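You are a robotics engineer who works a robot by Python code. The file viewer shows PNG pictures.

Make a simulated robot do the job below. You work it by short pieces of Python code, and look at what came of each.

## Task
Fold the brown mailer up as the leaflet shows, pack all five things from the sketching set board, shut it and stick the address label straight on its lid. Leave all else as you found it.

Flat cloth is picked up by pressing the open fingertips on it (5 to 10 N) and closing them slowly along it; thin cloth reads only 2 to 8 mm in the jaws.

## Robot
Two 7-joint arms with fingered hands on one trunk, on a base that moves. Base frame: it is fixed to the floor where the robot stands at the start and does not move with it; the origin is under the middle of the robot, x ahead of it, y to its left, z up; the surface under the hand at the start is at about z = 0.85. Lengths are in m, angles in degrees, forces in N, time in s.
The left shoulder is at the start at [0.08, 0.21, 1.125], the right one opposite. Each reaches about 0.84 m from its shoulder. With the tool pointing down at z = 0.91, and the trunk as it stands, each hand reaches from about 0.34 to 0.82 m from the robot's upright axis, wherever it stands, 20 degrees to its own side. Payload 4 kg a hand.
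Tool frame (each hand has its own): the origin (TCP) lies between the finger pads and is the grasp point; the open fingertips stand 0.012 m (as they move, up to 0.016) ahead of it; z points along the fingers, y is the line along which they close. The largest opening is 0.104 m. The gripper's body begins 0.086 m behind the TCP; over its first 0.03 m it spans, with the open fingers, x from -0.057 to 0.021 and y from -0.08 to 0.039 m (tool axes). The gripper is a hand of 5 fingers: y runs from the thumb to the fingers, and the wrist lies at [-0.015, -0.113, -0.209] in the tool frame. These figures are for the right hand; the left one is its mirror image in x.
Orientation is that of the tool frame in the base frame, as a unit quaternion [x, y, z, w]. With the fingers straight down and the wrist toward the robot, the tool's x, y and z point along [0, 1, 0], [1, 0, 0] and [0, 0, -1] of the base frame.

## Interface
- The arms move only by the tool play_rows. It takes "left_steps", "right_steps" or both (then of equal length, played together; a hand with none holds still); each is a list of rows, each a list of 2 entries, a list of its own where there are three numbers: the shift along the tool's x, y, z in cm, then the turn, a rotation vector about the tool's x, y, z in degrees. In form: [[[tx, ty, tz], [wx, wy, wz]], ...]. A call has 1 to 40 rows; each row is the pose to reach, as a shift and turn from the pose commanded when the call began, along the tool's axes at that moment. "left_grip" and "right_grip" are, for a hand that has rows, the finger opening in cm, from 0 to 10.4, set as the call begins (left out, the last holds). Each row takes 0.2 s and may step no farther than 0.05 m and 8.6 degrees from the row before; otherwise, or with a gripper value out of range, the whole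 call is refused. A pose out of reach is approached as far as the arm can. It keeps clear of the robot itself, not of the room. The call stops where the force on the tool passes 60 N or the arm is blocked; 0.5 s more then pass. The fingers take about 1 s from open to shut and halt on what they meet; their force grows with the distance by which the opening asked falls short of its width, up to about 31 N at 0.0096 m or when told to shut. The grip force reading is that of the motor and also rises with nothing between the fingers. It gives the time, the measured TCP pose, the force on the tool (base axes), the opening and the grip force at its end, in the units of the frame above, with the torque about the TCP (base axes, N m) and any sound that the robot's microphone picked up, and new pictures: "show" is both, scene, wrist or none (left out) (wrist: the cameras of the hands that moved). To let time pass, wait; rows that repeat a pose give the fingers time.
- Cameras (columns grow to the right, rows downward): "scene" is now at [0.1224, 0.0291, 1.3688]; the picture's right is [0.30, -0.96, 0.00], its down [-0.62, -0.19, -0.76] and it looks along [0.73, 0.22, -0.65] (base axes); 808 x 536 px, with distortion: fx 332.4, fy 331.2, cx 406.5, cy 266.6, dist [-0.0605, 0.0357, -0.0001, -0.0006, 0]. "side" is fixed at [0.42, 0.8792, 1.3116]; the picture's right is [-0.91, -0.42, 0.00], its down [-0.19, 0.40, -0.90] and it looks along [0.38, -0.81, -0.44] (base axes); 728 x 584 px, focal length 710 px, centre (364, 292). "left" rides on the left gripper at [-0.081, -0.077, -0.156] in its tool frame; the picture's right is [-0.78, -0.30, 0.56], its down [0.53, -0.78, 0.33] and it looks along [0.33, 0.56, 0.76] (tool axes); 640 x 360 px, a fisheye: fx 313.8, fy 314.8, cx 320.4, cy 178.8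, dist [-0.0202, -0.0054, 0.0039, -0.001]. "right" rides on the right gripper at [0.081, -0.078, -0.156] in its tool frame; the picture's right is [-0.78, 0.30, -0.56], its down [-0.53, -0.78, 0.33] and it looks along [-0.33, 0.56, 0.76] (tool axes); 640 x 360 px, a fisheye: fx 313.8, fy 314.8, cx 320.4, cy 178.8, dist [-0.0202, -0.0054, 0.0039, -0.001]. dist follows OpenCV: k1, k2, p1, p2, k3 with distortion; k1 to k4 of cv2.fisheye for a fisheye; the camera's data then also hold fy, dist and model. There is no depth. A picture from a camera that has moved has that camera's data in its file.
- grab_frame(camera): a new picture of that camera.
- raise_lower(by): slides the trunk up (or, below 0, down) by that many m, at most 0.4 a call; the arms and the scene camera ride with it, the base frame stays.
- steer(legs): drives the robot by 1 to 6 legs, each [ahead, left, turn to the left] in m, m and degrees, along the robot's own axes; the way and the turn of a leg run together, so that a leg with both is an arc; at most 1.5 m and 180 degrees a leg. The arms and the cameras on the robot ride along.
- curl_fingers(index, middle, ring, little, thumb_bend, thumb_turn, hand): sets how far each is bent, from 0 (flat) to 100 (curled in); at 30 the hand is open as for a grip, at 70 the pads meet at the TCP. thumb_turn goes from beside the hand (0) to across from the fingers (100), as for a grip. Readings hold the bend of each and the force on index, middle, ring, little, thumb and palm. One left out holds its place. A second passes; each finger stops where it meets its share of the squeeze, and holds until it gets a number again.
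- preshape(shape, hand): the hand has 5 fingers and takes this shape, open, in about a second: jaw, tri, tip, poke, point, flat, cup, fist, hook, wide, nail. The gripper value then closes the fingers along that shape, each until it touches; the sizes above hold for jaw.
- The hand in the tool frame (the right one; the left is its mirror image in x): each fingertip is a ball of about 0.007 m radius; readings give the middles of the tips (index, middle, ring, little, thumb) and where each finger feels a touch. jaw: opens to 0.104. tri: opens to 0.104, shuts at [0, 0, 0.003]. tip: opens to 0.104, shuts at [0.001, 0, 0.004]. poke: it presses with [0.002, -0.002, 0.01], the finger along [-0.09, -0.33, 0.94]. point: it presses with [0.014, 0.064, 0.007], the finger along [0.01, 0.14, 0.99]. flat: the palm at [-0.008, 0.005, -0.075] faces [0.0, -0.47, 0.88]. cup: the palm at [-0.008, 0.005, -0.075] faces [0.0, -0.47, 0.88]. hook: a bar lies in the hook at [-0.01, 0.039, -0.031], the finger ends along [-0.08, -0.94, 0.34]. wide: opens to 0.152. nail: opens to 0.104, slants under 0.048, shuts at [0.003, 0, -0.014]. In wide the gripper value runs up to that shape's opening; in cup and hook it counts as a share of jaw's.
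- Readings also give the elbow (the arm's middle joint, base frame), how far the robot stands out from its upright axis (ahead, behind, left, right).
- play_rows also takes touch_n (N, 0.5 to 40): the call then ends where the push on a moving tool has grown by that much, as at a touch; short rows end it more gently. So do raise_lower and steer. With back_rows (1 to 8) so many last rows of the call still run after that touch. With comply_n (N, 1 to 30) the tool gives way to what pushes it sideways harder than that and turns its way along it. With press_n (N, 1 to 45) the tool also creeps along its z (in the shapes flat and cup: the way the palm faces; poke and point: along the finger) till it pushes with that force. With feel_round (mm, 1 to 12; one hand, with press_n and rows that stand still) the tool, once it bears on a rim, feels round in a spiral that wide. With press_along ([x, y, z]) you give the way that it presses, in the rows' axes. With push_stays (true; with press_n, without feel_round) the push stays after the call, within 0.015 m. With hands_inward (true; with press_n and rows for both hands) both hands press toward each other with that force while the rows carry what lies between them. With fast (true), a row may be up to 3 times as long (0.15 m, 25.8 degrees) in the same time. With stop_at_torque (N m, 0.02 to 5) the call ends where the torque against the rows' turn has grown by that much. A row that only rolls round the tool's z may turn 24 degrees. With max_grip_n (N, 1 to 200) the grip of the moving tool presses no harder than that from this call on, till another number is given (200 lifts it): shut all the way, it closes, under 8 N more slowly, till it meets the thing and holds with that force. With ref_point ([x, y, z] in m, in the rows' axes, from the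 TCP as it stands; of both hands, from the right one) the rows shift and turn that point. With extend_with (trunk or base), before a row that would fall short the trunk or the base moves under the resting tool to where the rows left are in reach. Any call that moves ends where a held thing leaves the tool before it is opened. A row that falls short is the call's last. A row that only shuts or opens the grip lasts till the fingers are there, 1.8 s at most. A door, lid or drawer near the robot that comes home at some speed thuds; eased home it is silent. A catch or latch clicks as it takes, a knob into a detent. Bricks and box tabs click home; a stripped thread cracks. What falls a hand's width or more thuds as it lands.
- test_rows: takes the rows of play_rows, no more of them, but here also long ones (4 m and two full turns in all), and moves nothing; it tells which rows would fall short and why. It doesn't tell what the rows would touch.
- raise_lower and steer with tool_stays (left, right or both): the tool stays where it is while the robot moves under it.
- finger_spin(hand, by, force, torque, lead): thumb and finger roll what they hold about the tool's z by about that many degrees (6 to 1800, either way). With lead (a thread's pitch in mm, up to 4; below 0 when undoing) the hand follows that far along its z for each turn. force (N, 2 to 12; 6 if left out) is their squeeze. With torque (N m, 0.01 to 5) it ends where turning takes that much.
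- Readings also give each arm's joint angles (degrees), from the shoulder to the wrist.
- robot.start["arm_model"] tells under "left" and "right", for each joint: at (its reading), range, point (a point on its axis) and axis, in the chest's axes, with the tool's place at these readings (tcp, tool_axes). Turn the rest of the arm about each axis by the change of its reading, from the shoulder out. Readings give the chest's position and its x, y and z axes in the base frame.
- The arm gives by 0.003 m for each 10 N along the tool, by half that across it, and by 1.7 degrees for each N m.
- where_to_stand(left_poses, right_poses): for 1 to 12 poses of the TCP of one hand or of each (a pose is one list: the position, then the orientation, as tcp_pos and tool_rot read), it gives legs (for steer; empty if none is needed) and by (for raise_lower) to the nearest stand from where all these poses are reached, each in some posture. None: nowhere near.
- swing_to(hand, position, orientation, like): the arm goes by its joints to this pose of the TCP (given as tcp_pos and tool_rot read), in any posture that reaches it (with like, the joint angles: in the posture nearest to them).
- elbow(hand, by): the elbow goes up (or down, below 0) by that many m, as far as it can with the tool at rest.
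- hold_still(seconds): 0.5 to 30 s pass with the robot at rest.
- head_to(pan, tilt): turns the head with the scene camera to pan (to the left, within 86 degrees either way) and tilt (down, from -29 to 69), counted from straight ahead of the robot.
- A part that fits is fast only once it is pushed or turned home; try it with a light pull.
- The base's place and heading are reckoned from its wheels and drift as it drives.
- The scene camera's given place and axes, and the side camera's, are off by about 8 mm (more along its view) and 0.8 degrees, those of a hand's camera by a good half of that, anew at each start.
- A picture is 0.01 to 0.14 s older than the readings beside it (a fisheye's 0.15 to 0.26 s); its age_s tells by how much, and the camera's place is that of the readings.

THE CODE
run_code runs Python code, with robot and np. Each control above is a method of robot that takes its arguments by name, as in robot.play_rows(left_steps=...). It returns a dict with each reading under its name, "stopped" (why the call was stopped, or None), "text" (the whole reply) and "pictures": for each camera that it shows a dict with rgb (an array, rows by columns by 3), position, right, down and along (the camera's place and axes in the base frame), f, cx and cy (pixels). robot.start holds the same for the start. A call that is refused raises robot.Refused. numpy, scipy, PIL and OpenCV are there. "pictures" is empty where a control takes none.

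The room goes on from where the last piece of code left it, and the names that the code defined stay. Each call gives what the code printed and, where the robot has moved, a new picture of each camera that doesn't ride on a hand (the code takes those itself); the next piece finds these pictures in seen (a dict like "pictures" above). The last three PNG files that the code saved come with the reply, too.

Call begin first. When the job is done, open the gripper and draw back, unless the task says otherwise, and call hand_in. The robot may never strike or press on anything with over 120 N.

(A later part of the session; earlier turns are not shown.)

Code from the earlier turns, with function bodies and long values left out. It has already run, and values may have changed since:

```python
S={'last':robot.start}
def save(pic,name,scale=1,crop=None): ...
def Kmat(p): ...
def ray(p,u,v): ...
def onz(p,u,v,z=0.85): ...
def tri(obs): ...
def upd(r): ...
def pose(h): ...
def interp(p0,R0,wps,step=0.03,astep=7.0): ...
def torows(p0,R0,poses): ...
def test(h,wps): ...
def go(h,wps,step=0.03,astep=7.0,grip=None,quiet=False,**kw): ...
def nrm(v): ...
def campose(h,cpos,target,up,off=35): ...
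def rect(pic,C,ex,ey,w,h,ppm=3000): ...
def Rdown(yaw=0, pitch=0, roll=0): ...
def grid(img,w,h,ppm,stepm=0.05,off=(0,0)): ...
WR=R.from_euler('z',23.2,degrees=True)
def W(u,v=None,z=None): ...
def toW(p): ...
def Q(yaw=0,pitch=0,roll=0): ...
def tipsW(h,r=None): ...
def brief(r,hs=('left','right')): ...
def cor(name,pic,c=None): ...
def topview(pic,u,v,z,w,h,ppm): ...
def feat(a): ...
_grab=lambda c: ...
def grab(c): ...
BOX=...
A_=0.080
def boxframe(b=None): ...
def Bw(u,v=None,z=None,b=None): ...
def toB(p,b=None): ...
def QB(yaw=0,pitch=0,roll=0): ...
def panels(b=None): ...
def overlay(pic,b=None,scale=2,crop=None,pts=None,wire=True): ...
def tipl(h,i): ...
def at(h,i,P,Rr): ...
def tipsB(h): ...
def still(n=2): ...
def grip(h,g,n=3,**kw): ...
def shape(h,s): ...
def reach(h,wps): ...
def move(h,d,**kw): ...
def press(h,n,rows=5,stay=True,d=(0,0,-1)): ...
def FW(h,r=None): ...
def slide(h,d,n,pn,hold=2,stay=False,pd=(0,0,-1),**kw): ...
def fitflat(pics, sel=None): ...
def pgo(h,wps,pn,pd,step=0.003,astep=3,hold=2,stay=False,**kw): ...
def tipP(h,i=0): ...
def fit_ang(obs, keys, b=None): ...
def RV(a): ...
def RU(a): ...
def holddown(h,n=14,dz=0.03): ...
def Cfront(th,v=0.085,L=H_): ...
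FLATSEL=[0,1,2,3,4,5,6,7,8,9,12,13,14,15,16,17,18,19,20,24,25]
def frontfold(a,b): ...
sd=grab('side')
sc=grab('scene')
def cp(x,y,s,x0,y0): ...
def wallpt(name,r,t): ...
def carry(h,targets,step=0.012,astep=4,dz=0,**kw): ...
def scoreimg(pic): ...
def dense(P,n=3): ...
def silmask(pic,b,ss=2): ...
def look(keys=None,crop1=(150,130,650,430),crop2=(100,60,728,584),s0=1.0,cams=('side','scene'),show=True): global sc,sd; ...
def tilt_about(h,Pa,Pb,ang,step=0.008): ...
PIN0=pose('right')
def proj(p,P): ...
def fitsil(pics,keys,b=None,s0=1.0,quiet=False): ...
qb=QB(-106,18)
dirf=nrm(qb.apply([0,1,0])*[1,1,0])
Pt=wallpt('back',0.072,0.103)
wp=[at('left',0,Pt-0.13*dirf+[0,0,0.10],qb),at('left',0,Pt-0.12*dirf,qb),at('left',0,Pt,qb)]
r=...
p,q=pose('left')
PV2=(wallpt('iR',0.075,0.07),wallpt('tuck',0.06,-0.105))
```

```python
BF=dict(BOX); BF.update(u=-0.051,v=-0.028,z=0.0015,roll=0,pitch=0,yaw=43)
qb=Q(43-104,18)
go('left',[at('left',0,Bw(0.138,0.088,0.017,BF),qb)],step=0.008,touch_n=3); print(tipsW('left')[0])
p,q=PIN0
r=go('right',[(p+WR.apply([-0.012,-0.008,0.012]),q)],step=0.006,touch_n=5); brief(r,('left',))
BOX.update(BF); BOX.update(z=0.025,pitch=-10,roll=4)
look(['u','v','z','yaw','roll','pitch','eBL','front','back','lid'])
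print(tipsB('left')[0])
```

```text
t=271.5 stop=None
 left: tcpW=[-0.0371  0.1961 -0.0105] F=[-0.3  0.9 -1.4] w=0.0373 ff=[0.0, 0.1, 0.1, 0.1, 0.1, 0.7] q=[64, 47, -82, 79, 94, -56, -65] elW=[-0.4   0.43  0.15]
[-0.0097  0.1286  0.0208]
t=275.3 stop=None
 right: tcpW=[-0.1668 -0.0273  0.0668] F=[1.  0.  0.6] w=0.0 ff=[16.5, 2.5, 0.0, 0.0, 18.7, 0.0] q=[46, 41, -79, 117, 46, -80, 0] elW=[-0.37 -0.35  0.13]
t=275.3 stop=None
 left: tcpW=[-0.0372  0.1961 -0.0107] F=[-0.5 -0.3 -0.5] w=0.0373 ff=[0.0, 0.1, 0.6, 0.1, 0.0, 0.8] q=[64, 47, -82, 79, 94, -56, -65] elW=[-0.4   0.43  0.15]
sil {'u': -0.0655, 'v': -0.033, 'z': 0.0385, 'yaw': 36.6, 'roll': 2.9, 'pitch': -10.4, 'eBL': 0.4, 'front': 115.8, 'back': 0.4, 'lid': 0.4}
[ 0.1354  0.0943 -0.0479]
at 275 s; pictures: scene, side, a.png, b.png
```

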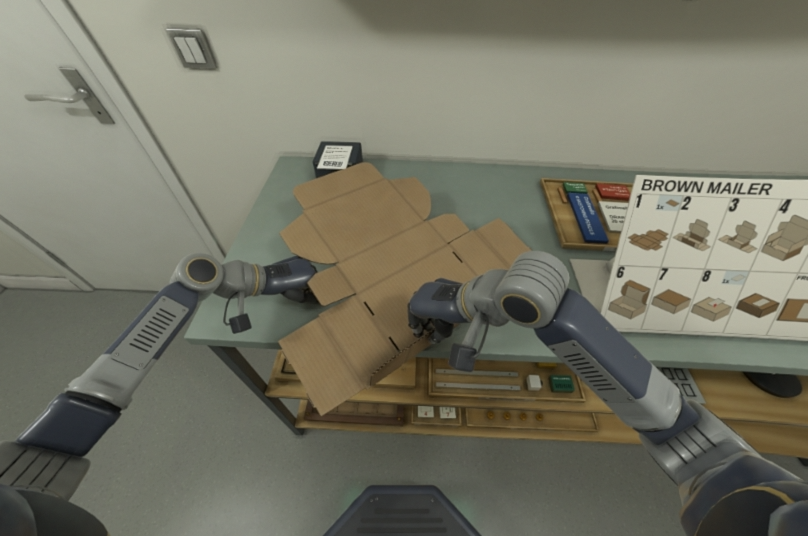

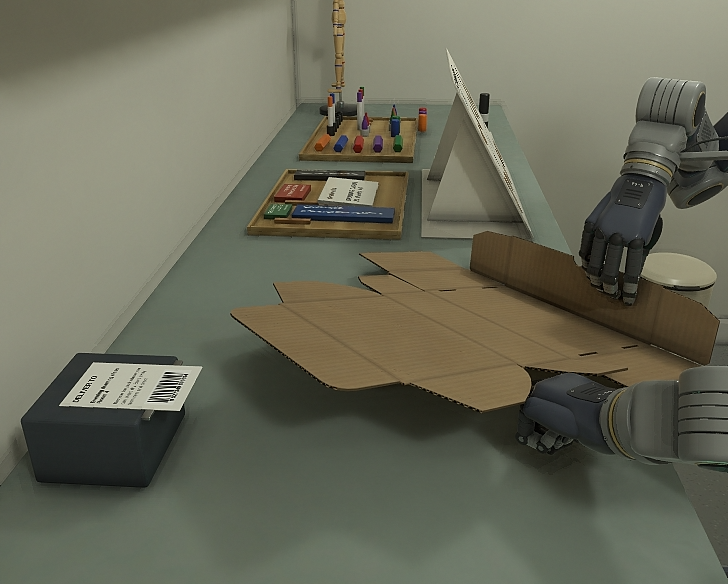

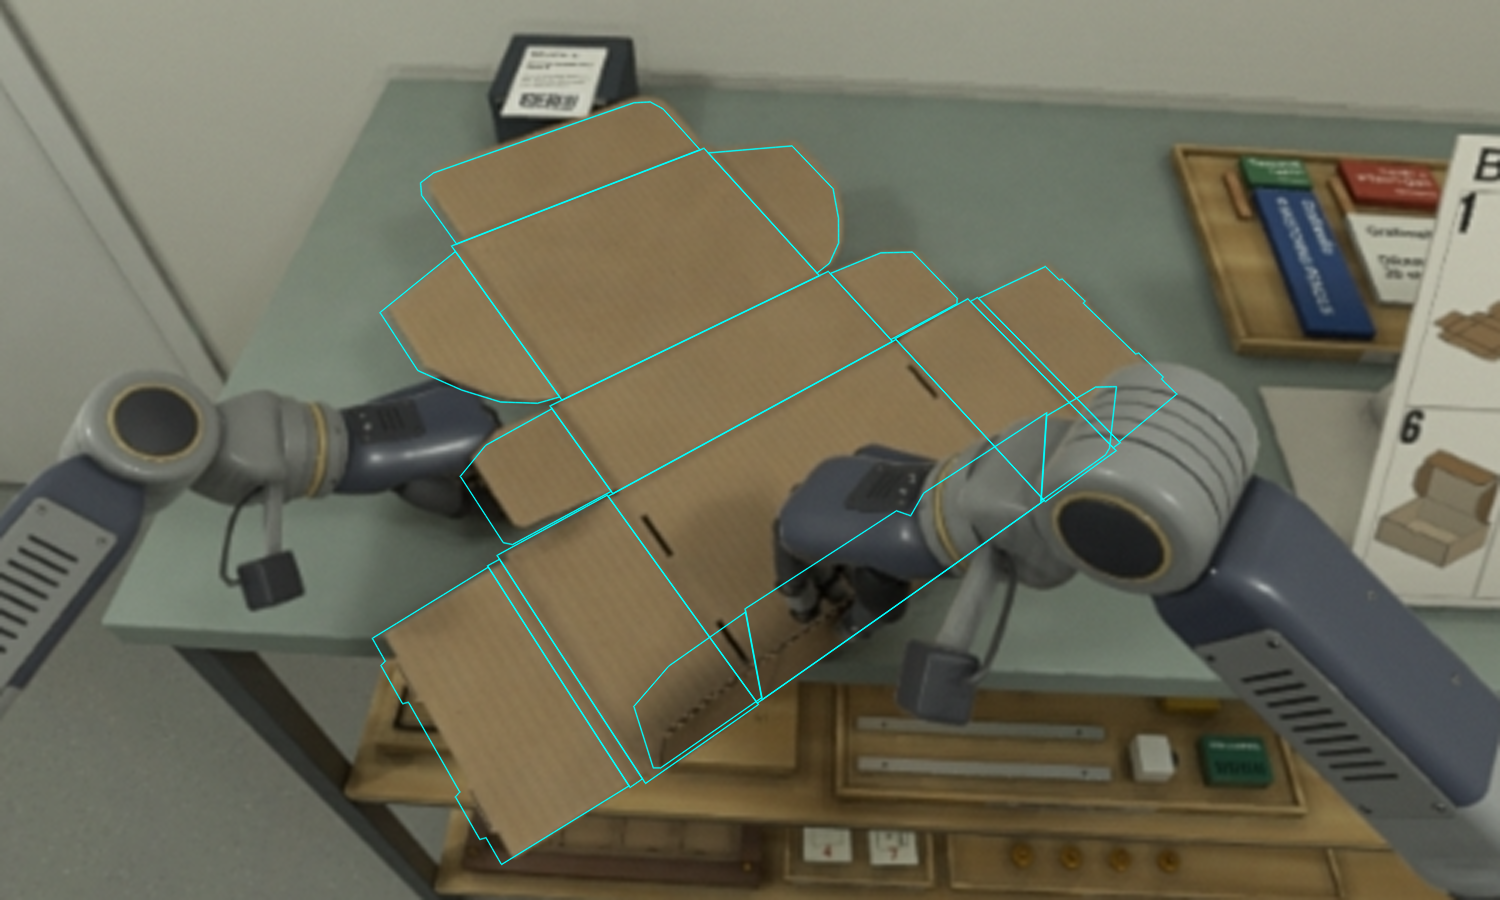

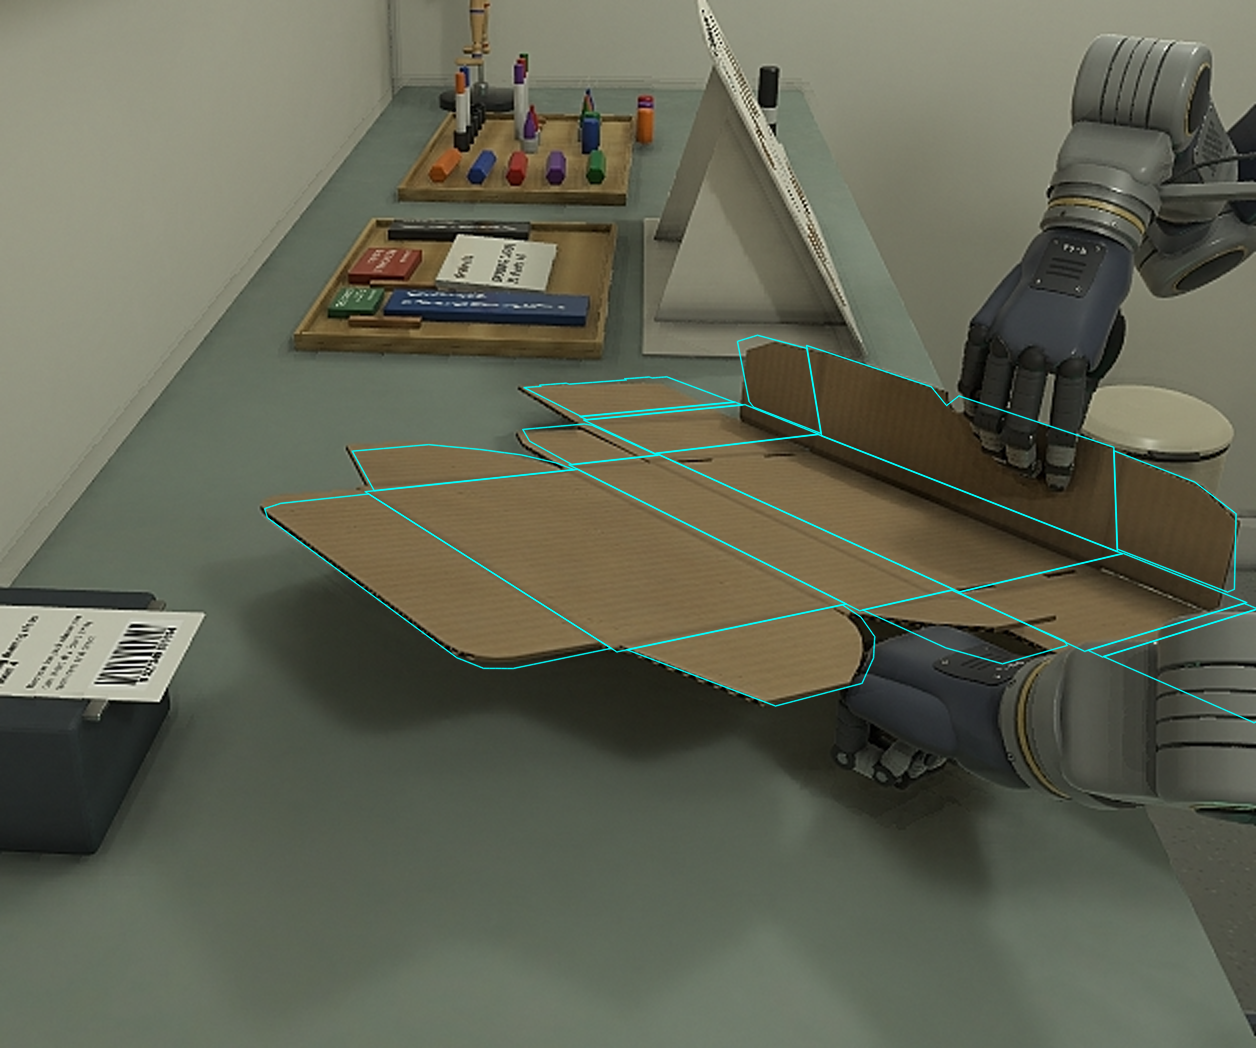

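```python
r=grip('right',4.0,n=5)
move('right',[0,0,0.08],step=0.015,quiet=True)
grip('right',10.4,n=2,max_grip_n=200)
look(['u','v','z','yaw','roll','pitch','eBL','back','lid'])
print(tipsB('left')[0])
```

```text
sil {'u': -0.058, 'v': -0.073, 'z': 0.017, 'yaw': 39.6, 'roll': 1.8, 'pitch': 1.1, 'eBL': 84.4, 'back': 0.4, 'lid': -2.6}
[0.1656 0.1244 0.0027]
at 284 s; pictures: scene, side, a.png, b.png
```

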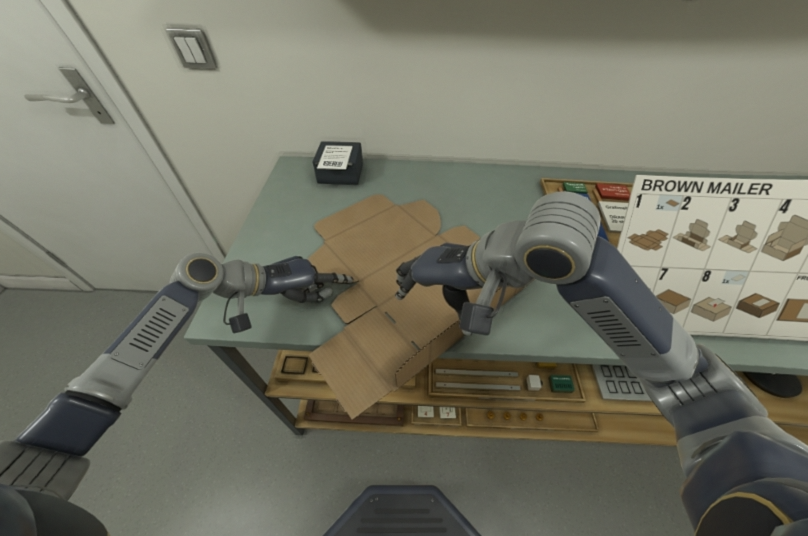

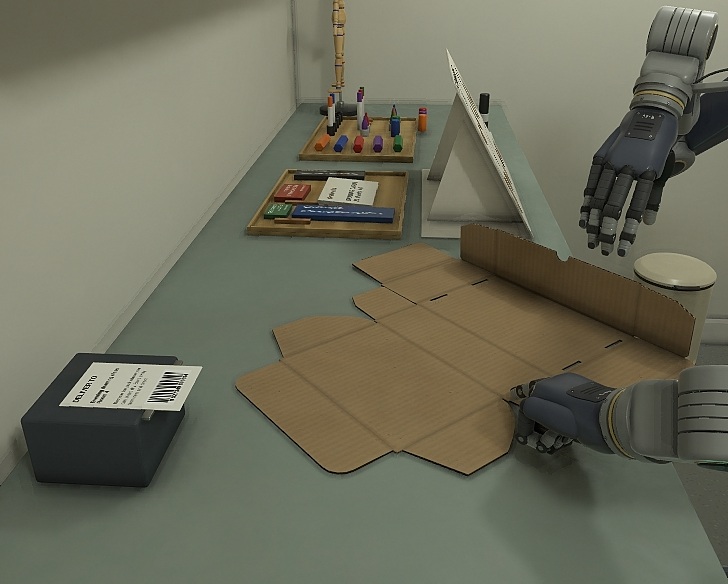

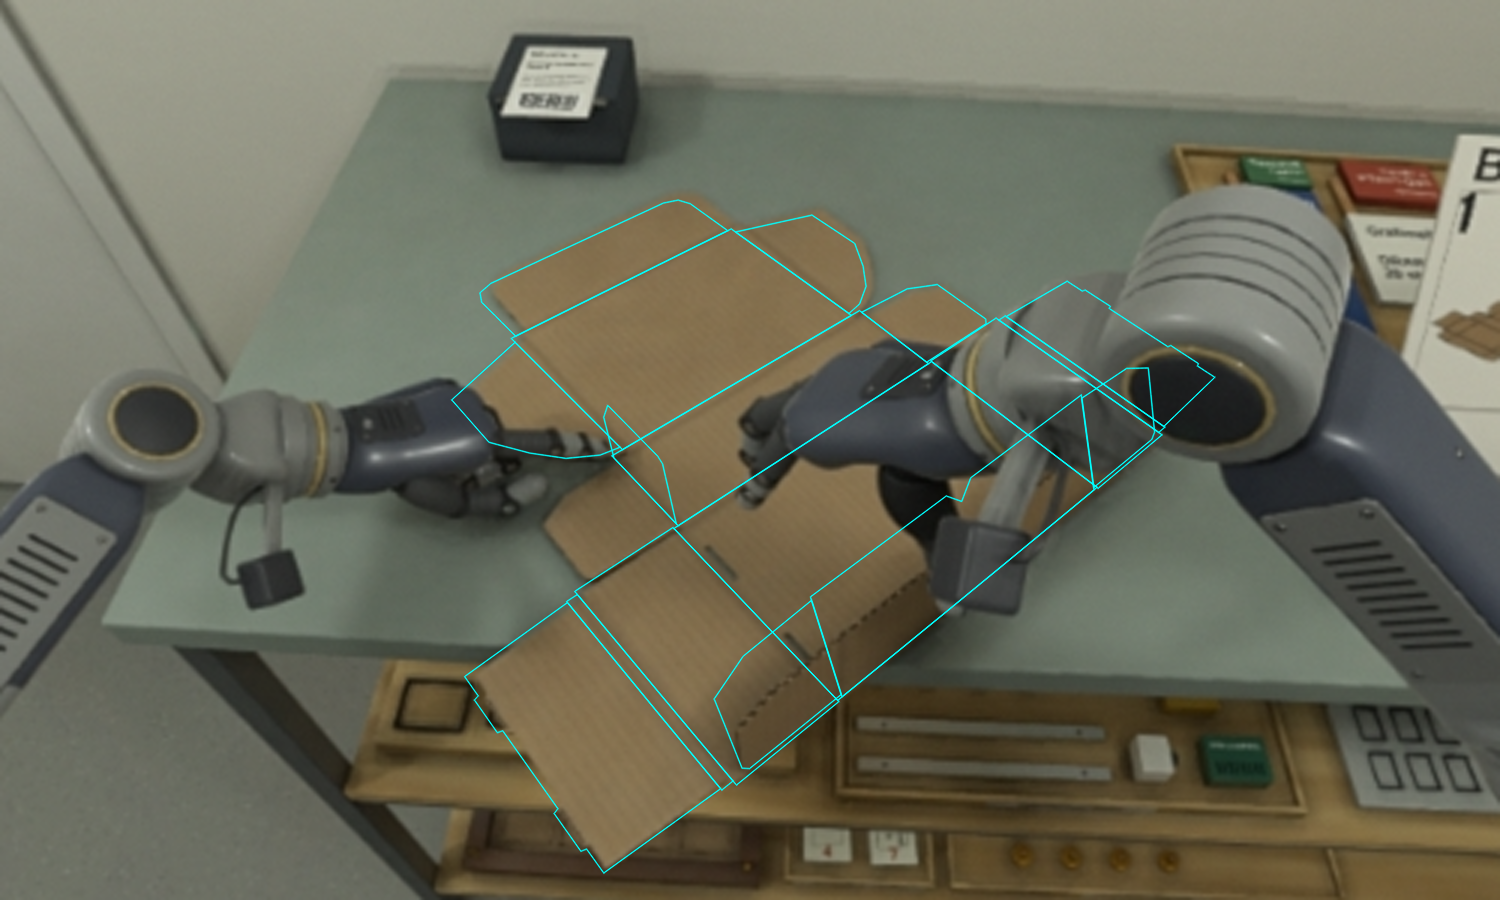

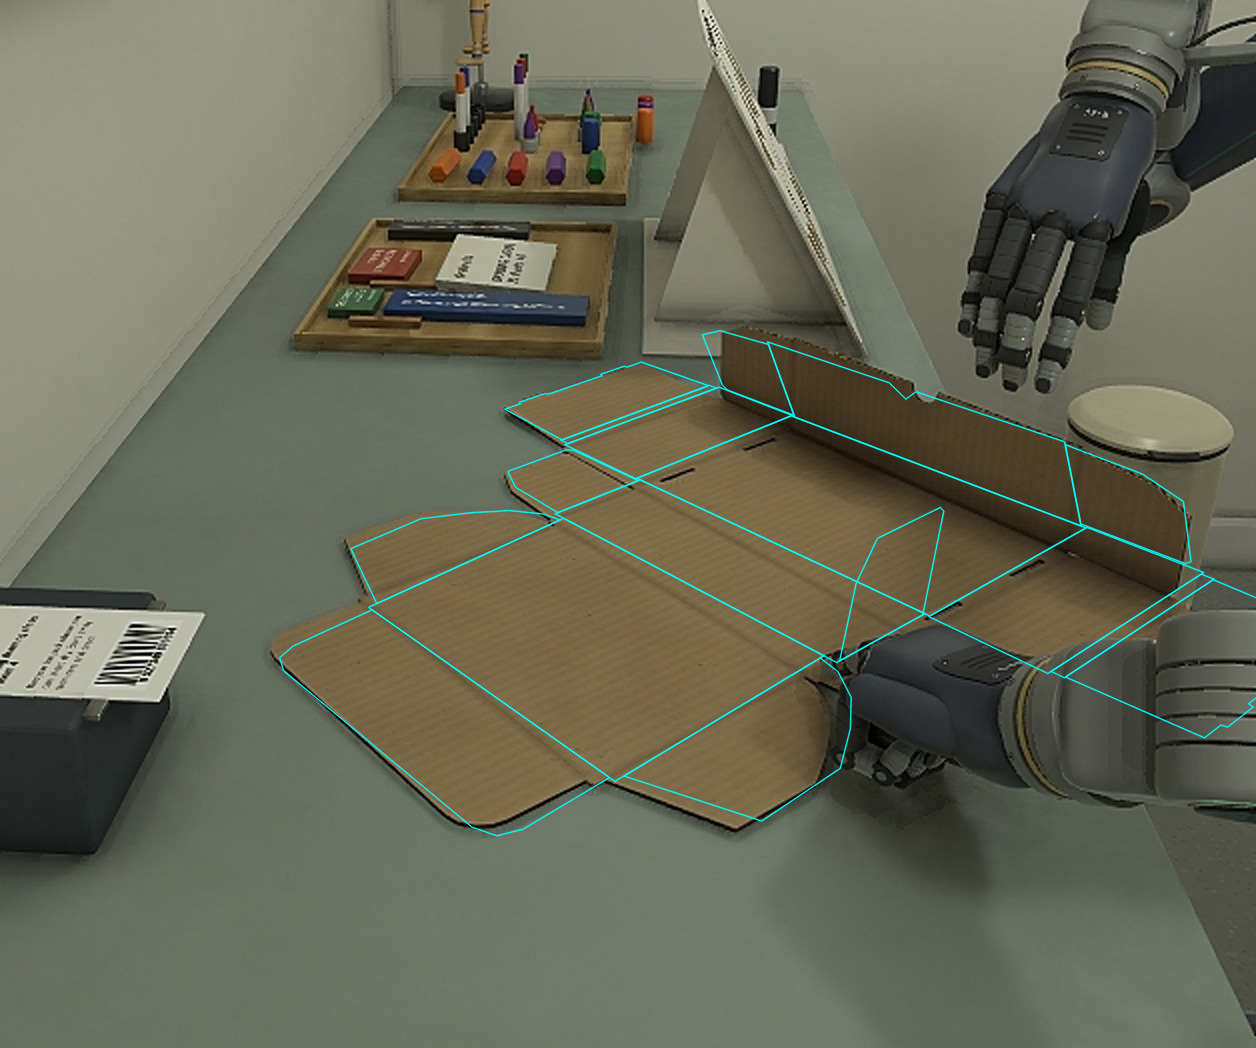

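```python
p,q=pose('left'); go('left',[(p-0.05*dirf+[0,0,0.04],q),(W(-0.12,0.45,0.2),Q(-30,20))],step=0.03,quiet=True)
BOX.update(z=0.0015,roll=0,pitch=0,eBL=0,back=0,lid=0,sL=0,sR=0,front=93,u=-0.062,v=-0.07,yaw=38)
look(['u','v','yaw'],show=False); fitflat([sd,sc],FLATSEL)
look(['front'],cams=('side',))
grip('right',5.0)
Pg=wallpt('front',0.055,0.04); q=QB(4,0)
go('right',[(Pg+[0,0,0.07],q)],step=0.04,quiet=True); go('right',[(Pg,q)],step=0.015,quiet=True)
r=grip('right',0,n=6,max_grip_n=28); brief(r,('right',))
fitflat([grab('side'),grab('scene')],FLATSEL)
```

```text
sil {'u': -0.0545, 'v': -0.0755, 'yaw': 38.4}
fit 31 pts [-0.0526 -0.0749 38.3061] med mm 0.5540811244122701
sil {'front': 91.9}
t=300.6 stop=None
 right: tcpW=[-0.1382 -0.0912  0.0542] F=[-0.1  0.6 -0.3] w=0.0001 ff=[14.3, 6.8, 3.6, 0.1, 24.7, 0.1] q=[58, 37, -78, 116, 44, -80, -4] elW=[-0.41 -0.35  0.11]
fit 10 pts [-0.0522 -0.0816 34.2926] med mm 0.5756866906556912
at 301 s; pictures: scene, side, a.png, b.png
```

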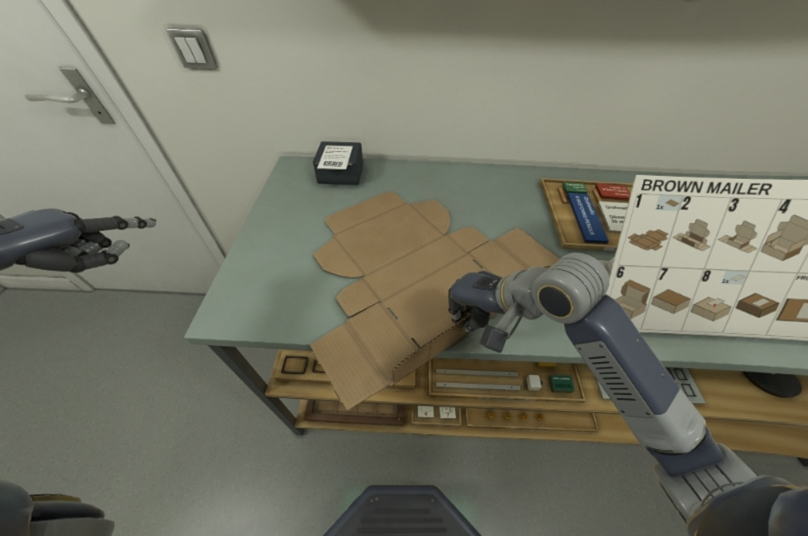

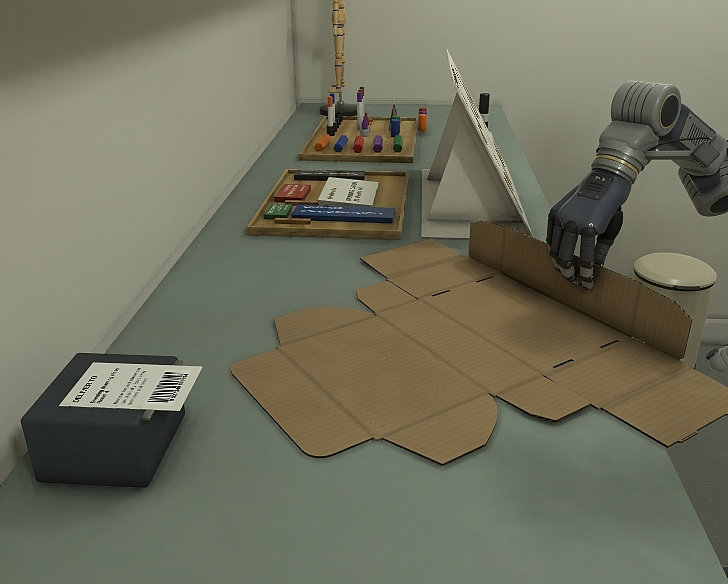

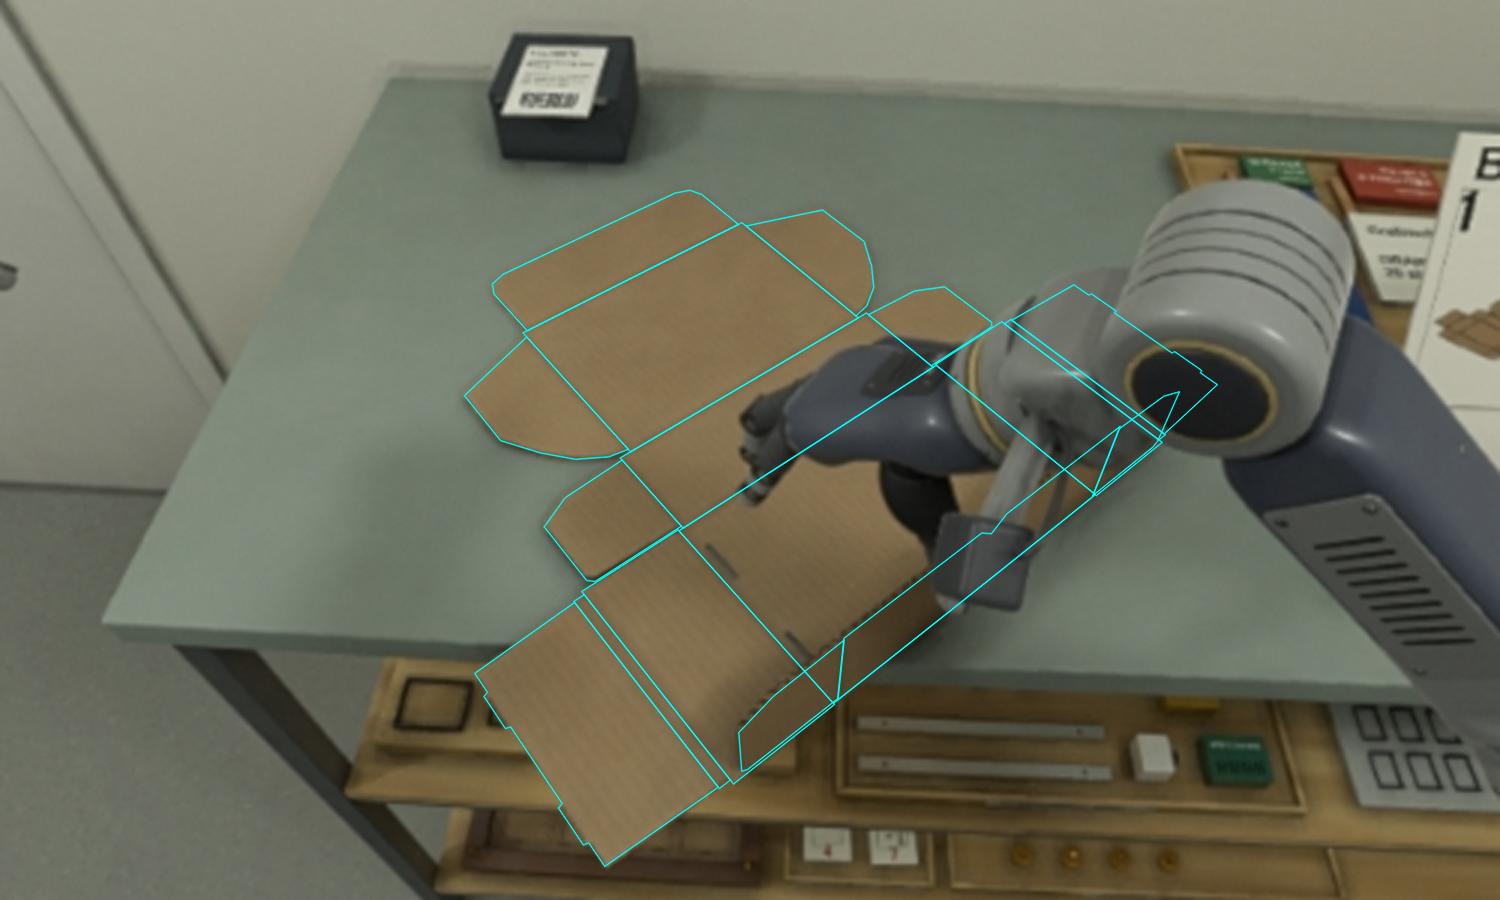

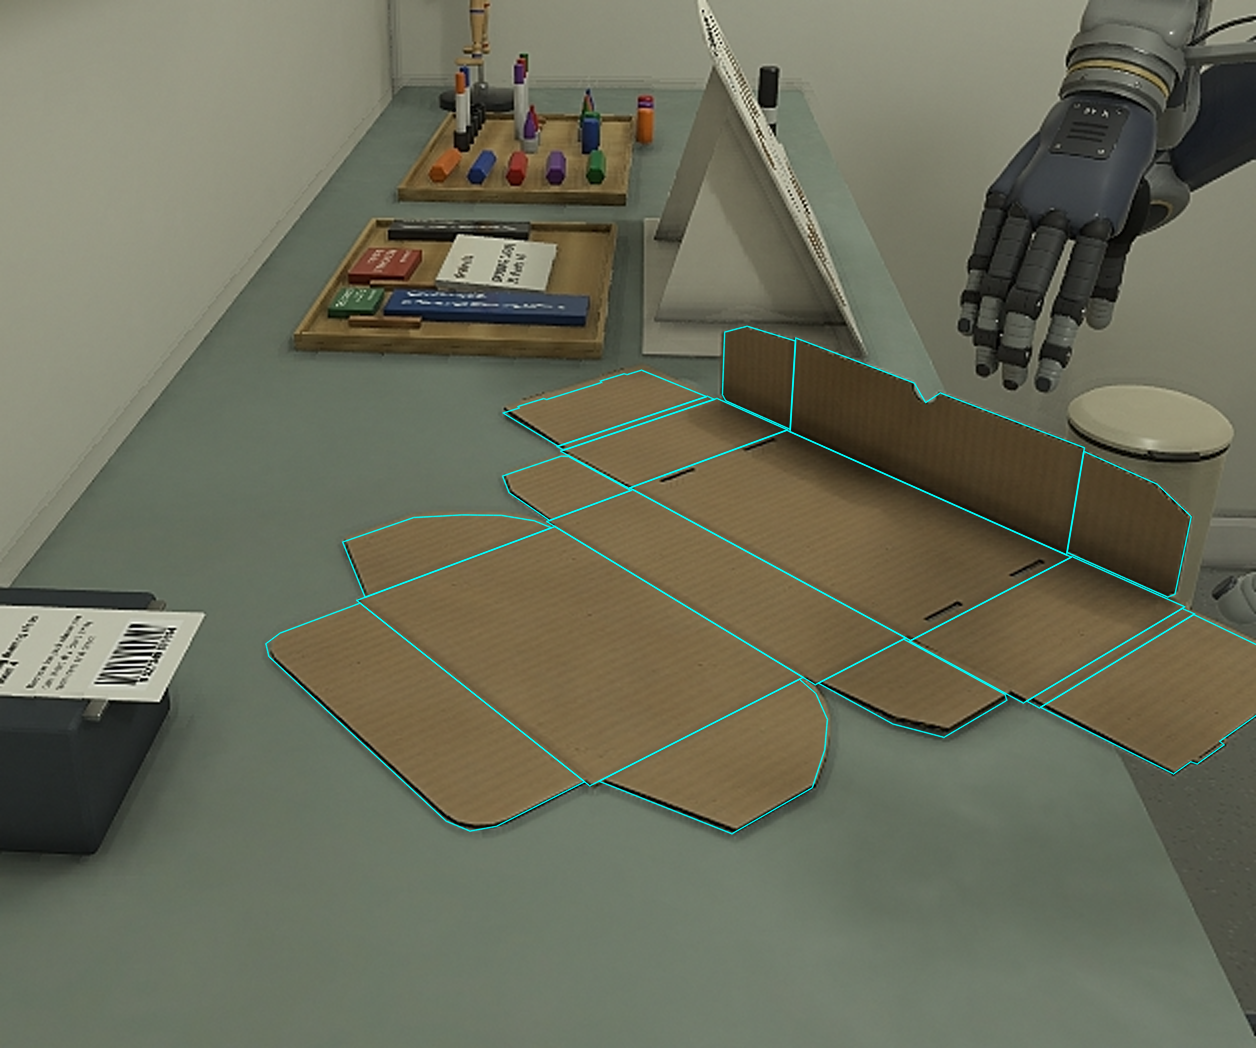

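```python
carry('right',[(-0.06,-0.03,42),(-0.07,-0.02,66)])
BOX['yaw']-=3
look(['u','v','yaw'],show=False,s0=2)
carry('right',[(-0.09,-0.02,84)])
look(['u','v','yaw'],s0=2,crop1=(150,160,650,460)); fitflat([sd,sc],FLATSEL)
```

```text
t=303.0 stop=None
 right: tcpW=[-0.1381 -0.0742  0.0541] F=[1.  0.2 1.9] w=0.0001 ff=[20.1, 5.2, 0.3, 0.0, 25.2, 0.0] q=[51, 46, -74, 104, 69, -80, -34] elW=[-0.37 -0.37  0.14]
sil {'u': -0.06, 'v': -0.045, 'yaw': 50.2}
t=306.0 stop=None
 right: tcpW=[-0.14   -0.0877  0.0545] F=[-0.2  0.7  0.2] w=0.0001 ff=[19.8, 4.0, 3.1, 0.0, 26.7, 0.1] q=[42, 55, -72, 89, 88, -91, -68] elW=[-0.32 -0.37  0.18]
sil {'u': -0.099, 'v': -0.016, 'yaw': 88.9}
fit 31 pts [-0.0974 -0.016  88.8293] med mm 0.5539769112721804
at 306 s; pictures: scene, side, a.png, b.png
```

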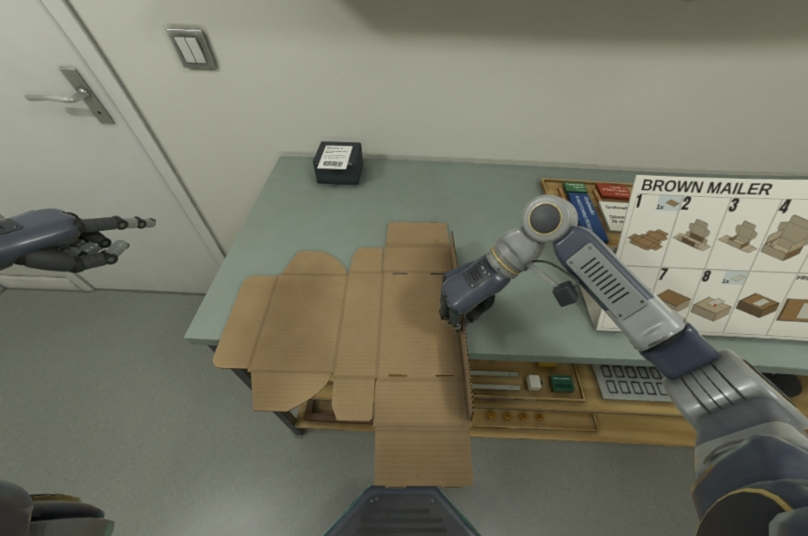

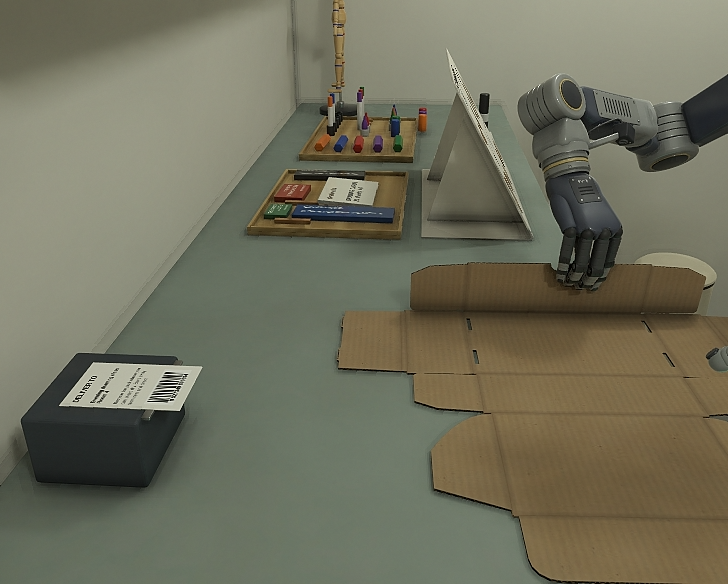

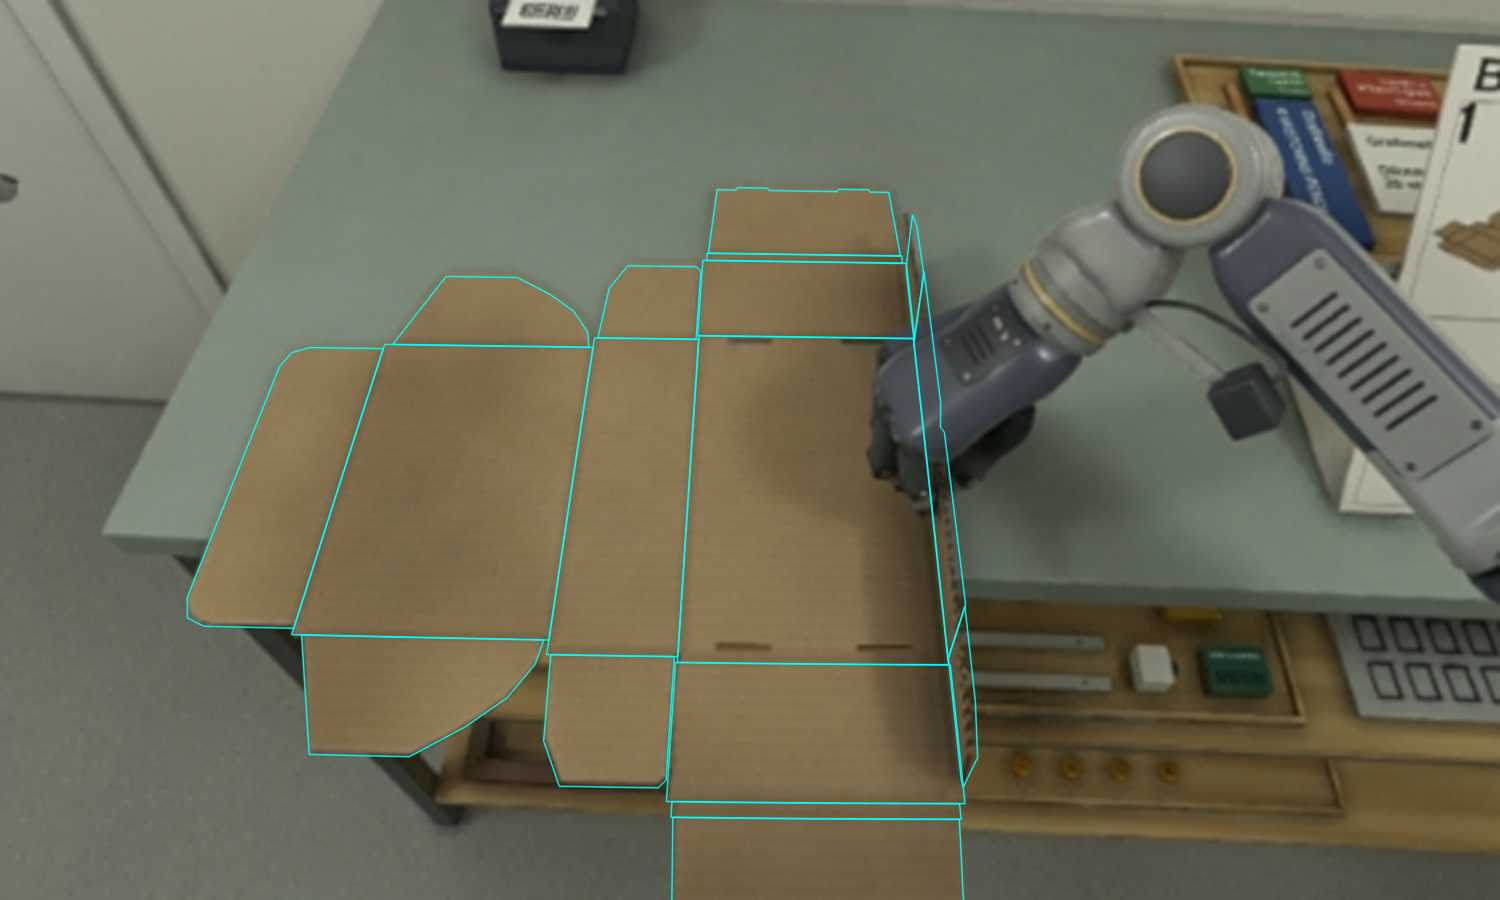

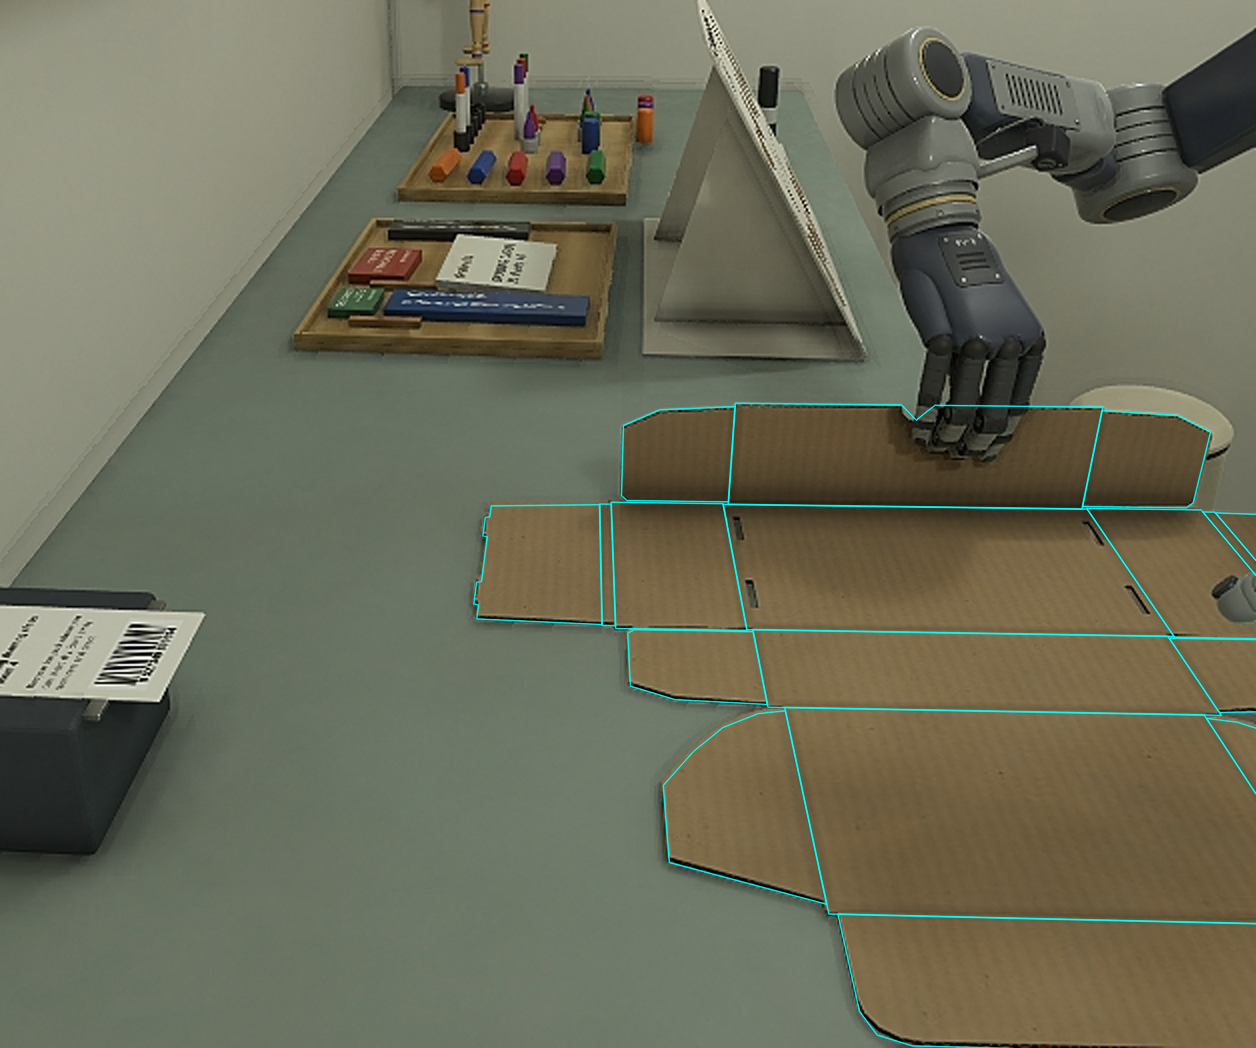

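```python
carry('right',[(-0.086,-0.016,BOX['yaw'])])
grip('right',4.0,n=4); move('right',[0,0,0.07],step=0.015,quiet=True); grip('right',10.4,n=2,max_grip_n=200)
look(['u','v','yaw'],show=False); fitflat([sd,sc],FLATSEL)
def Cback(th,v=0.093,r=0.068,off=0.0088):
    t=np.radians(th); e=np.array([np.cos(t),0,np.sin(t)]); n=np.array([np.sin(t),0,-np.cos(t)])
    return Bw(np.array([A_,v,0])+r*e+off*n)
def qback(th,yw=-130): return QB(yw,np.interp(th,[0,30,80],[55,52,25]))
for yw in (-130,-145):
    wp=[at('left',0,Cback(0)+WR.apply([-0.03,0.3,0.1]),QB(yw,30)),at('left',0,Cback(0)+WR.apply([-0.03,0.3,-0.04]),qback(0,yw)),at('left',0,Cback(0)+[0,0,-0.04],qback(0,yw))]+[at('left',0,Cback(t),qback(t,yw)) for t in (0,30,60,90,128)]
    print(yw,reach('left',wp),toW(wp[3][0]+wp[3][1].apply([0.015,-0.113,-0.209])))
for yw in (-50,-70,-90):
    print(yw,reach('right',[(Bw(-0.005,-0.02,0.1),QB(yw,-2)),(Bw(-0.005,-0.02,0.012),QB(yw,-2))]))
```

```text
t=306.5 stop=None
 right: tcpW=[-0.1264 -0.0867  0.0538] F=[0.  0.3 0.2] w=0.0001 ff=[18.3, 4.8, 4.6, 0.0, 27.7, 0.1] q=[41, 56, -71, 86, 89, -91, -69] elW=[-0.31 -0.37  0.18]
sil {'u': -0.091, 'v': -0.014, 'yaw': 91.1}
fit 31 pts [-0.0889 -0.0136 91.1873] med mm 0.5307929183865773
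-130 True [-0.3847  0.3237 -0.0483]
left hand would fall short: row 2, 3 (row 2: joint 4, 6 at its end (1 is at the shoulder); short by 0.031 m and 5.0 degrees; another posture of the arm reaches the last pose; with extend_with the robot looks for a place from which the rows are in reach)
-145 False [-0.3284  0.3689 -0.0483]
-50 True
-70 True
-90 True
at 317 s; pictures: scene, side
```

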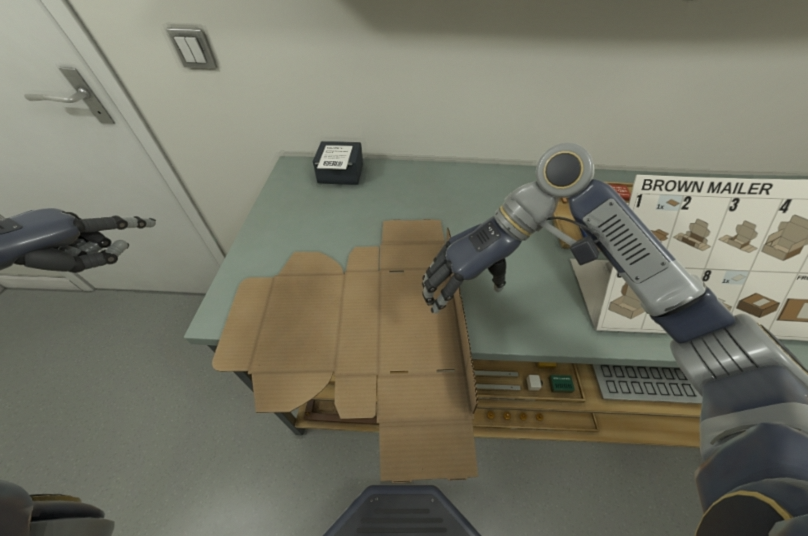

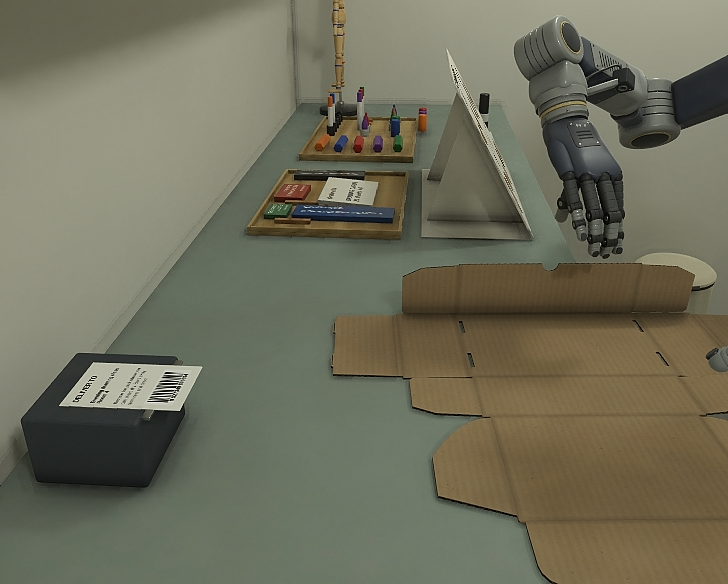

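```python
q=QB(-55,-2)
go('right',[(Bw(-0.01,-0.012,0.12),q)],step=0.04,quiet=True); go('right',[(Bw(-0.01,-0.012,0.025),q)],step=0.02,quiet=True)
holddown('right',20)
C0=Cback(0); q0=qback(0)
wp=[at('left',0,C0+WR.apply([-0.04,0.30,0.10]),QB(-130,35)),at('left',0,C0+WR.apply([-0.04,0.30,-0.05]),q0)]
if reach('left',wp):
    go('left',wp,step=0.03); print(tipsW('left')[0])
look(None,crop1=(50,160,550,460))
```

```text
hold right [-2.   -2.2  14.19] [0.1, 19.7, 0.0, 0.1, 0.0, 0.0] [None, [-0.0081, 0.0608, 0.0106], None, None, None]
[[ 0.0295 -0.0565  0.011 ]
 [ 0.0163 -0.0667  0.0094]
 [ 0.0037 -0.0783  0.0134]
 [-0.011  -0.0834  0.032 ]
 [-0.0426  0.0356  0.0112]]
left hand would fall short: row 2 (row 2: joint 4 at its end (1 is at the shoulder); short by 0.006 m and 1.0 degrees; the last pose is in reach with the trunk moved by -0.1 m; with extend_with the robot looks for a place from which the rows are in reach)
at 327 s; pictures: scene, side, a.png, b.png
```

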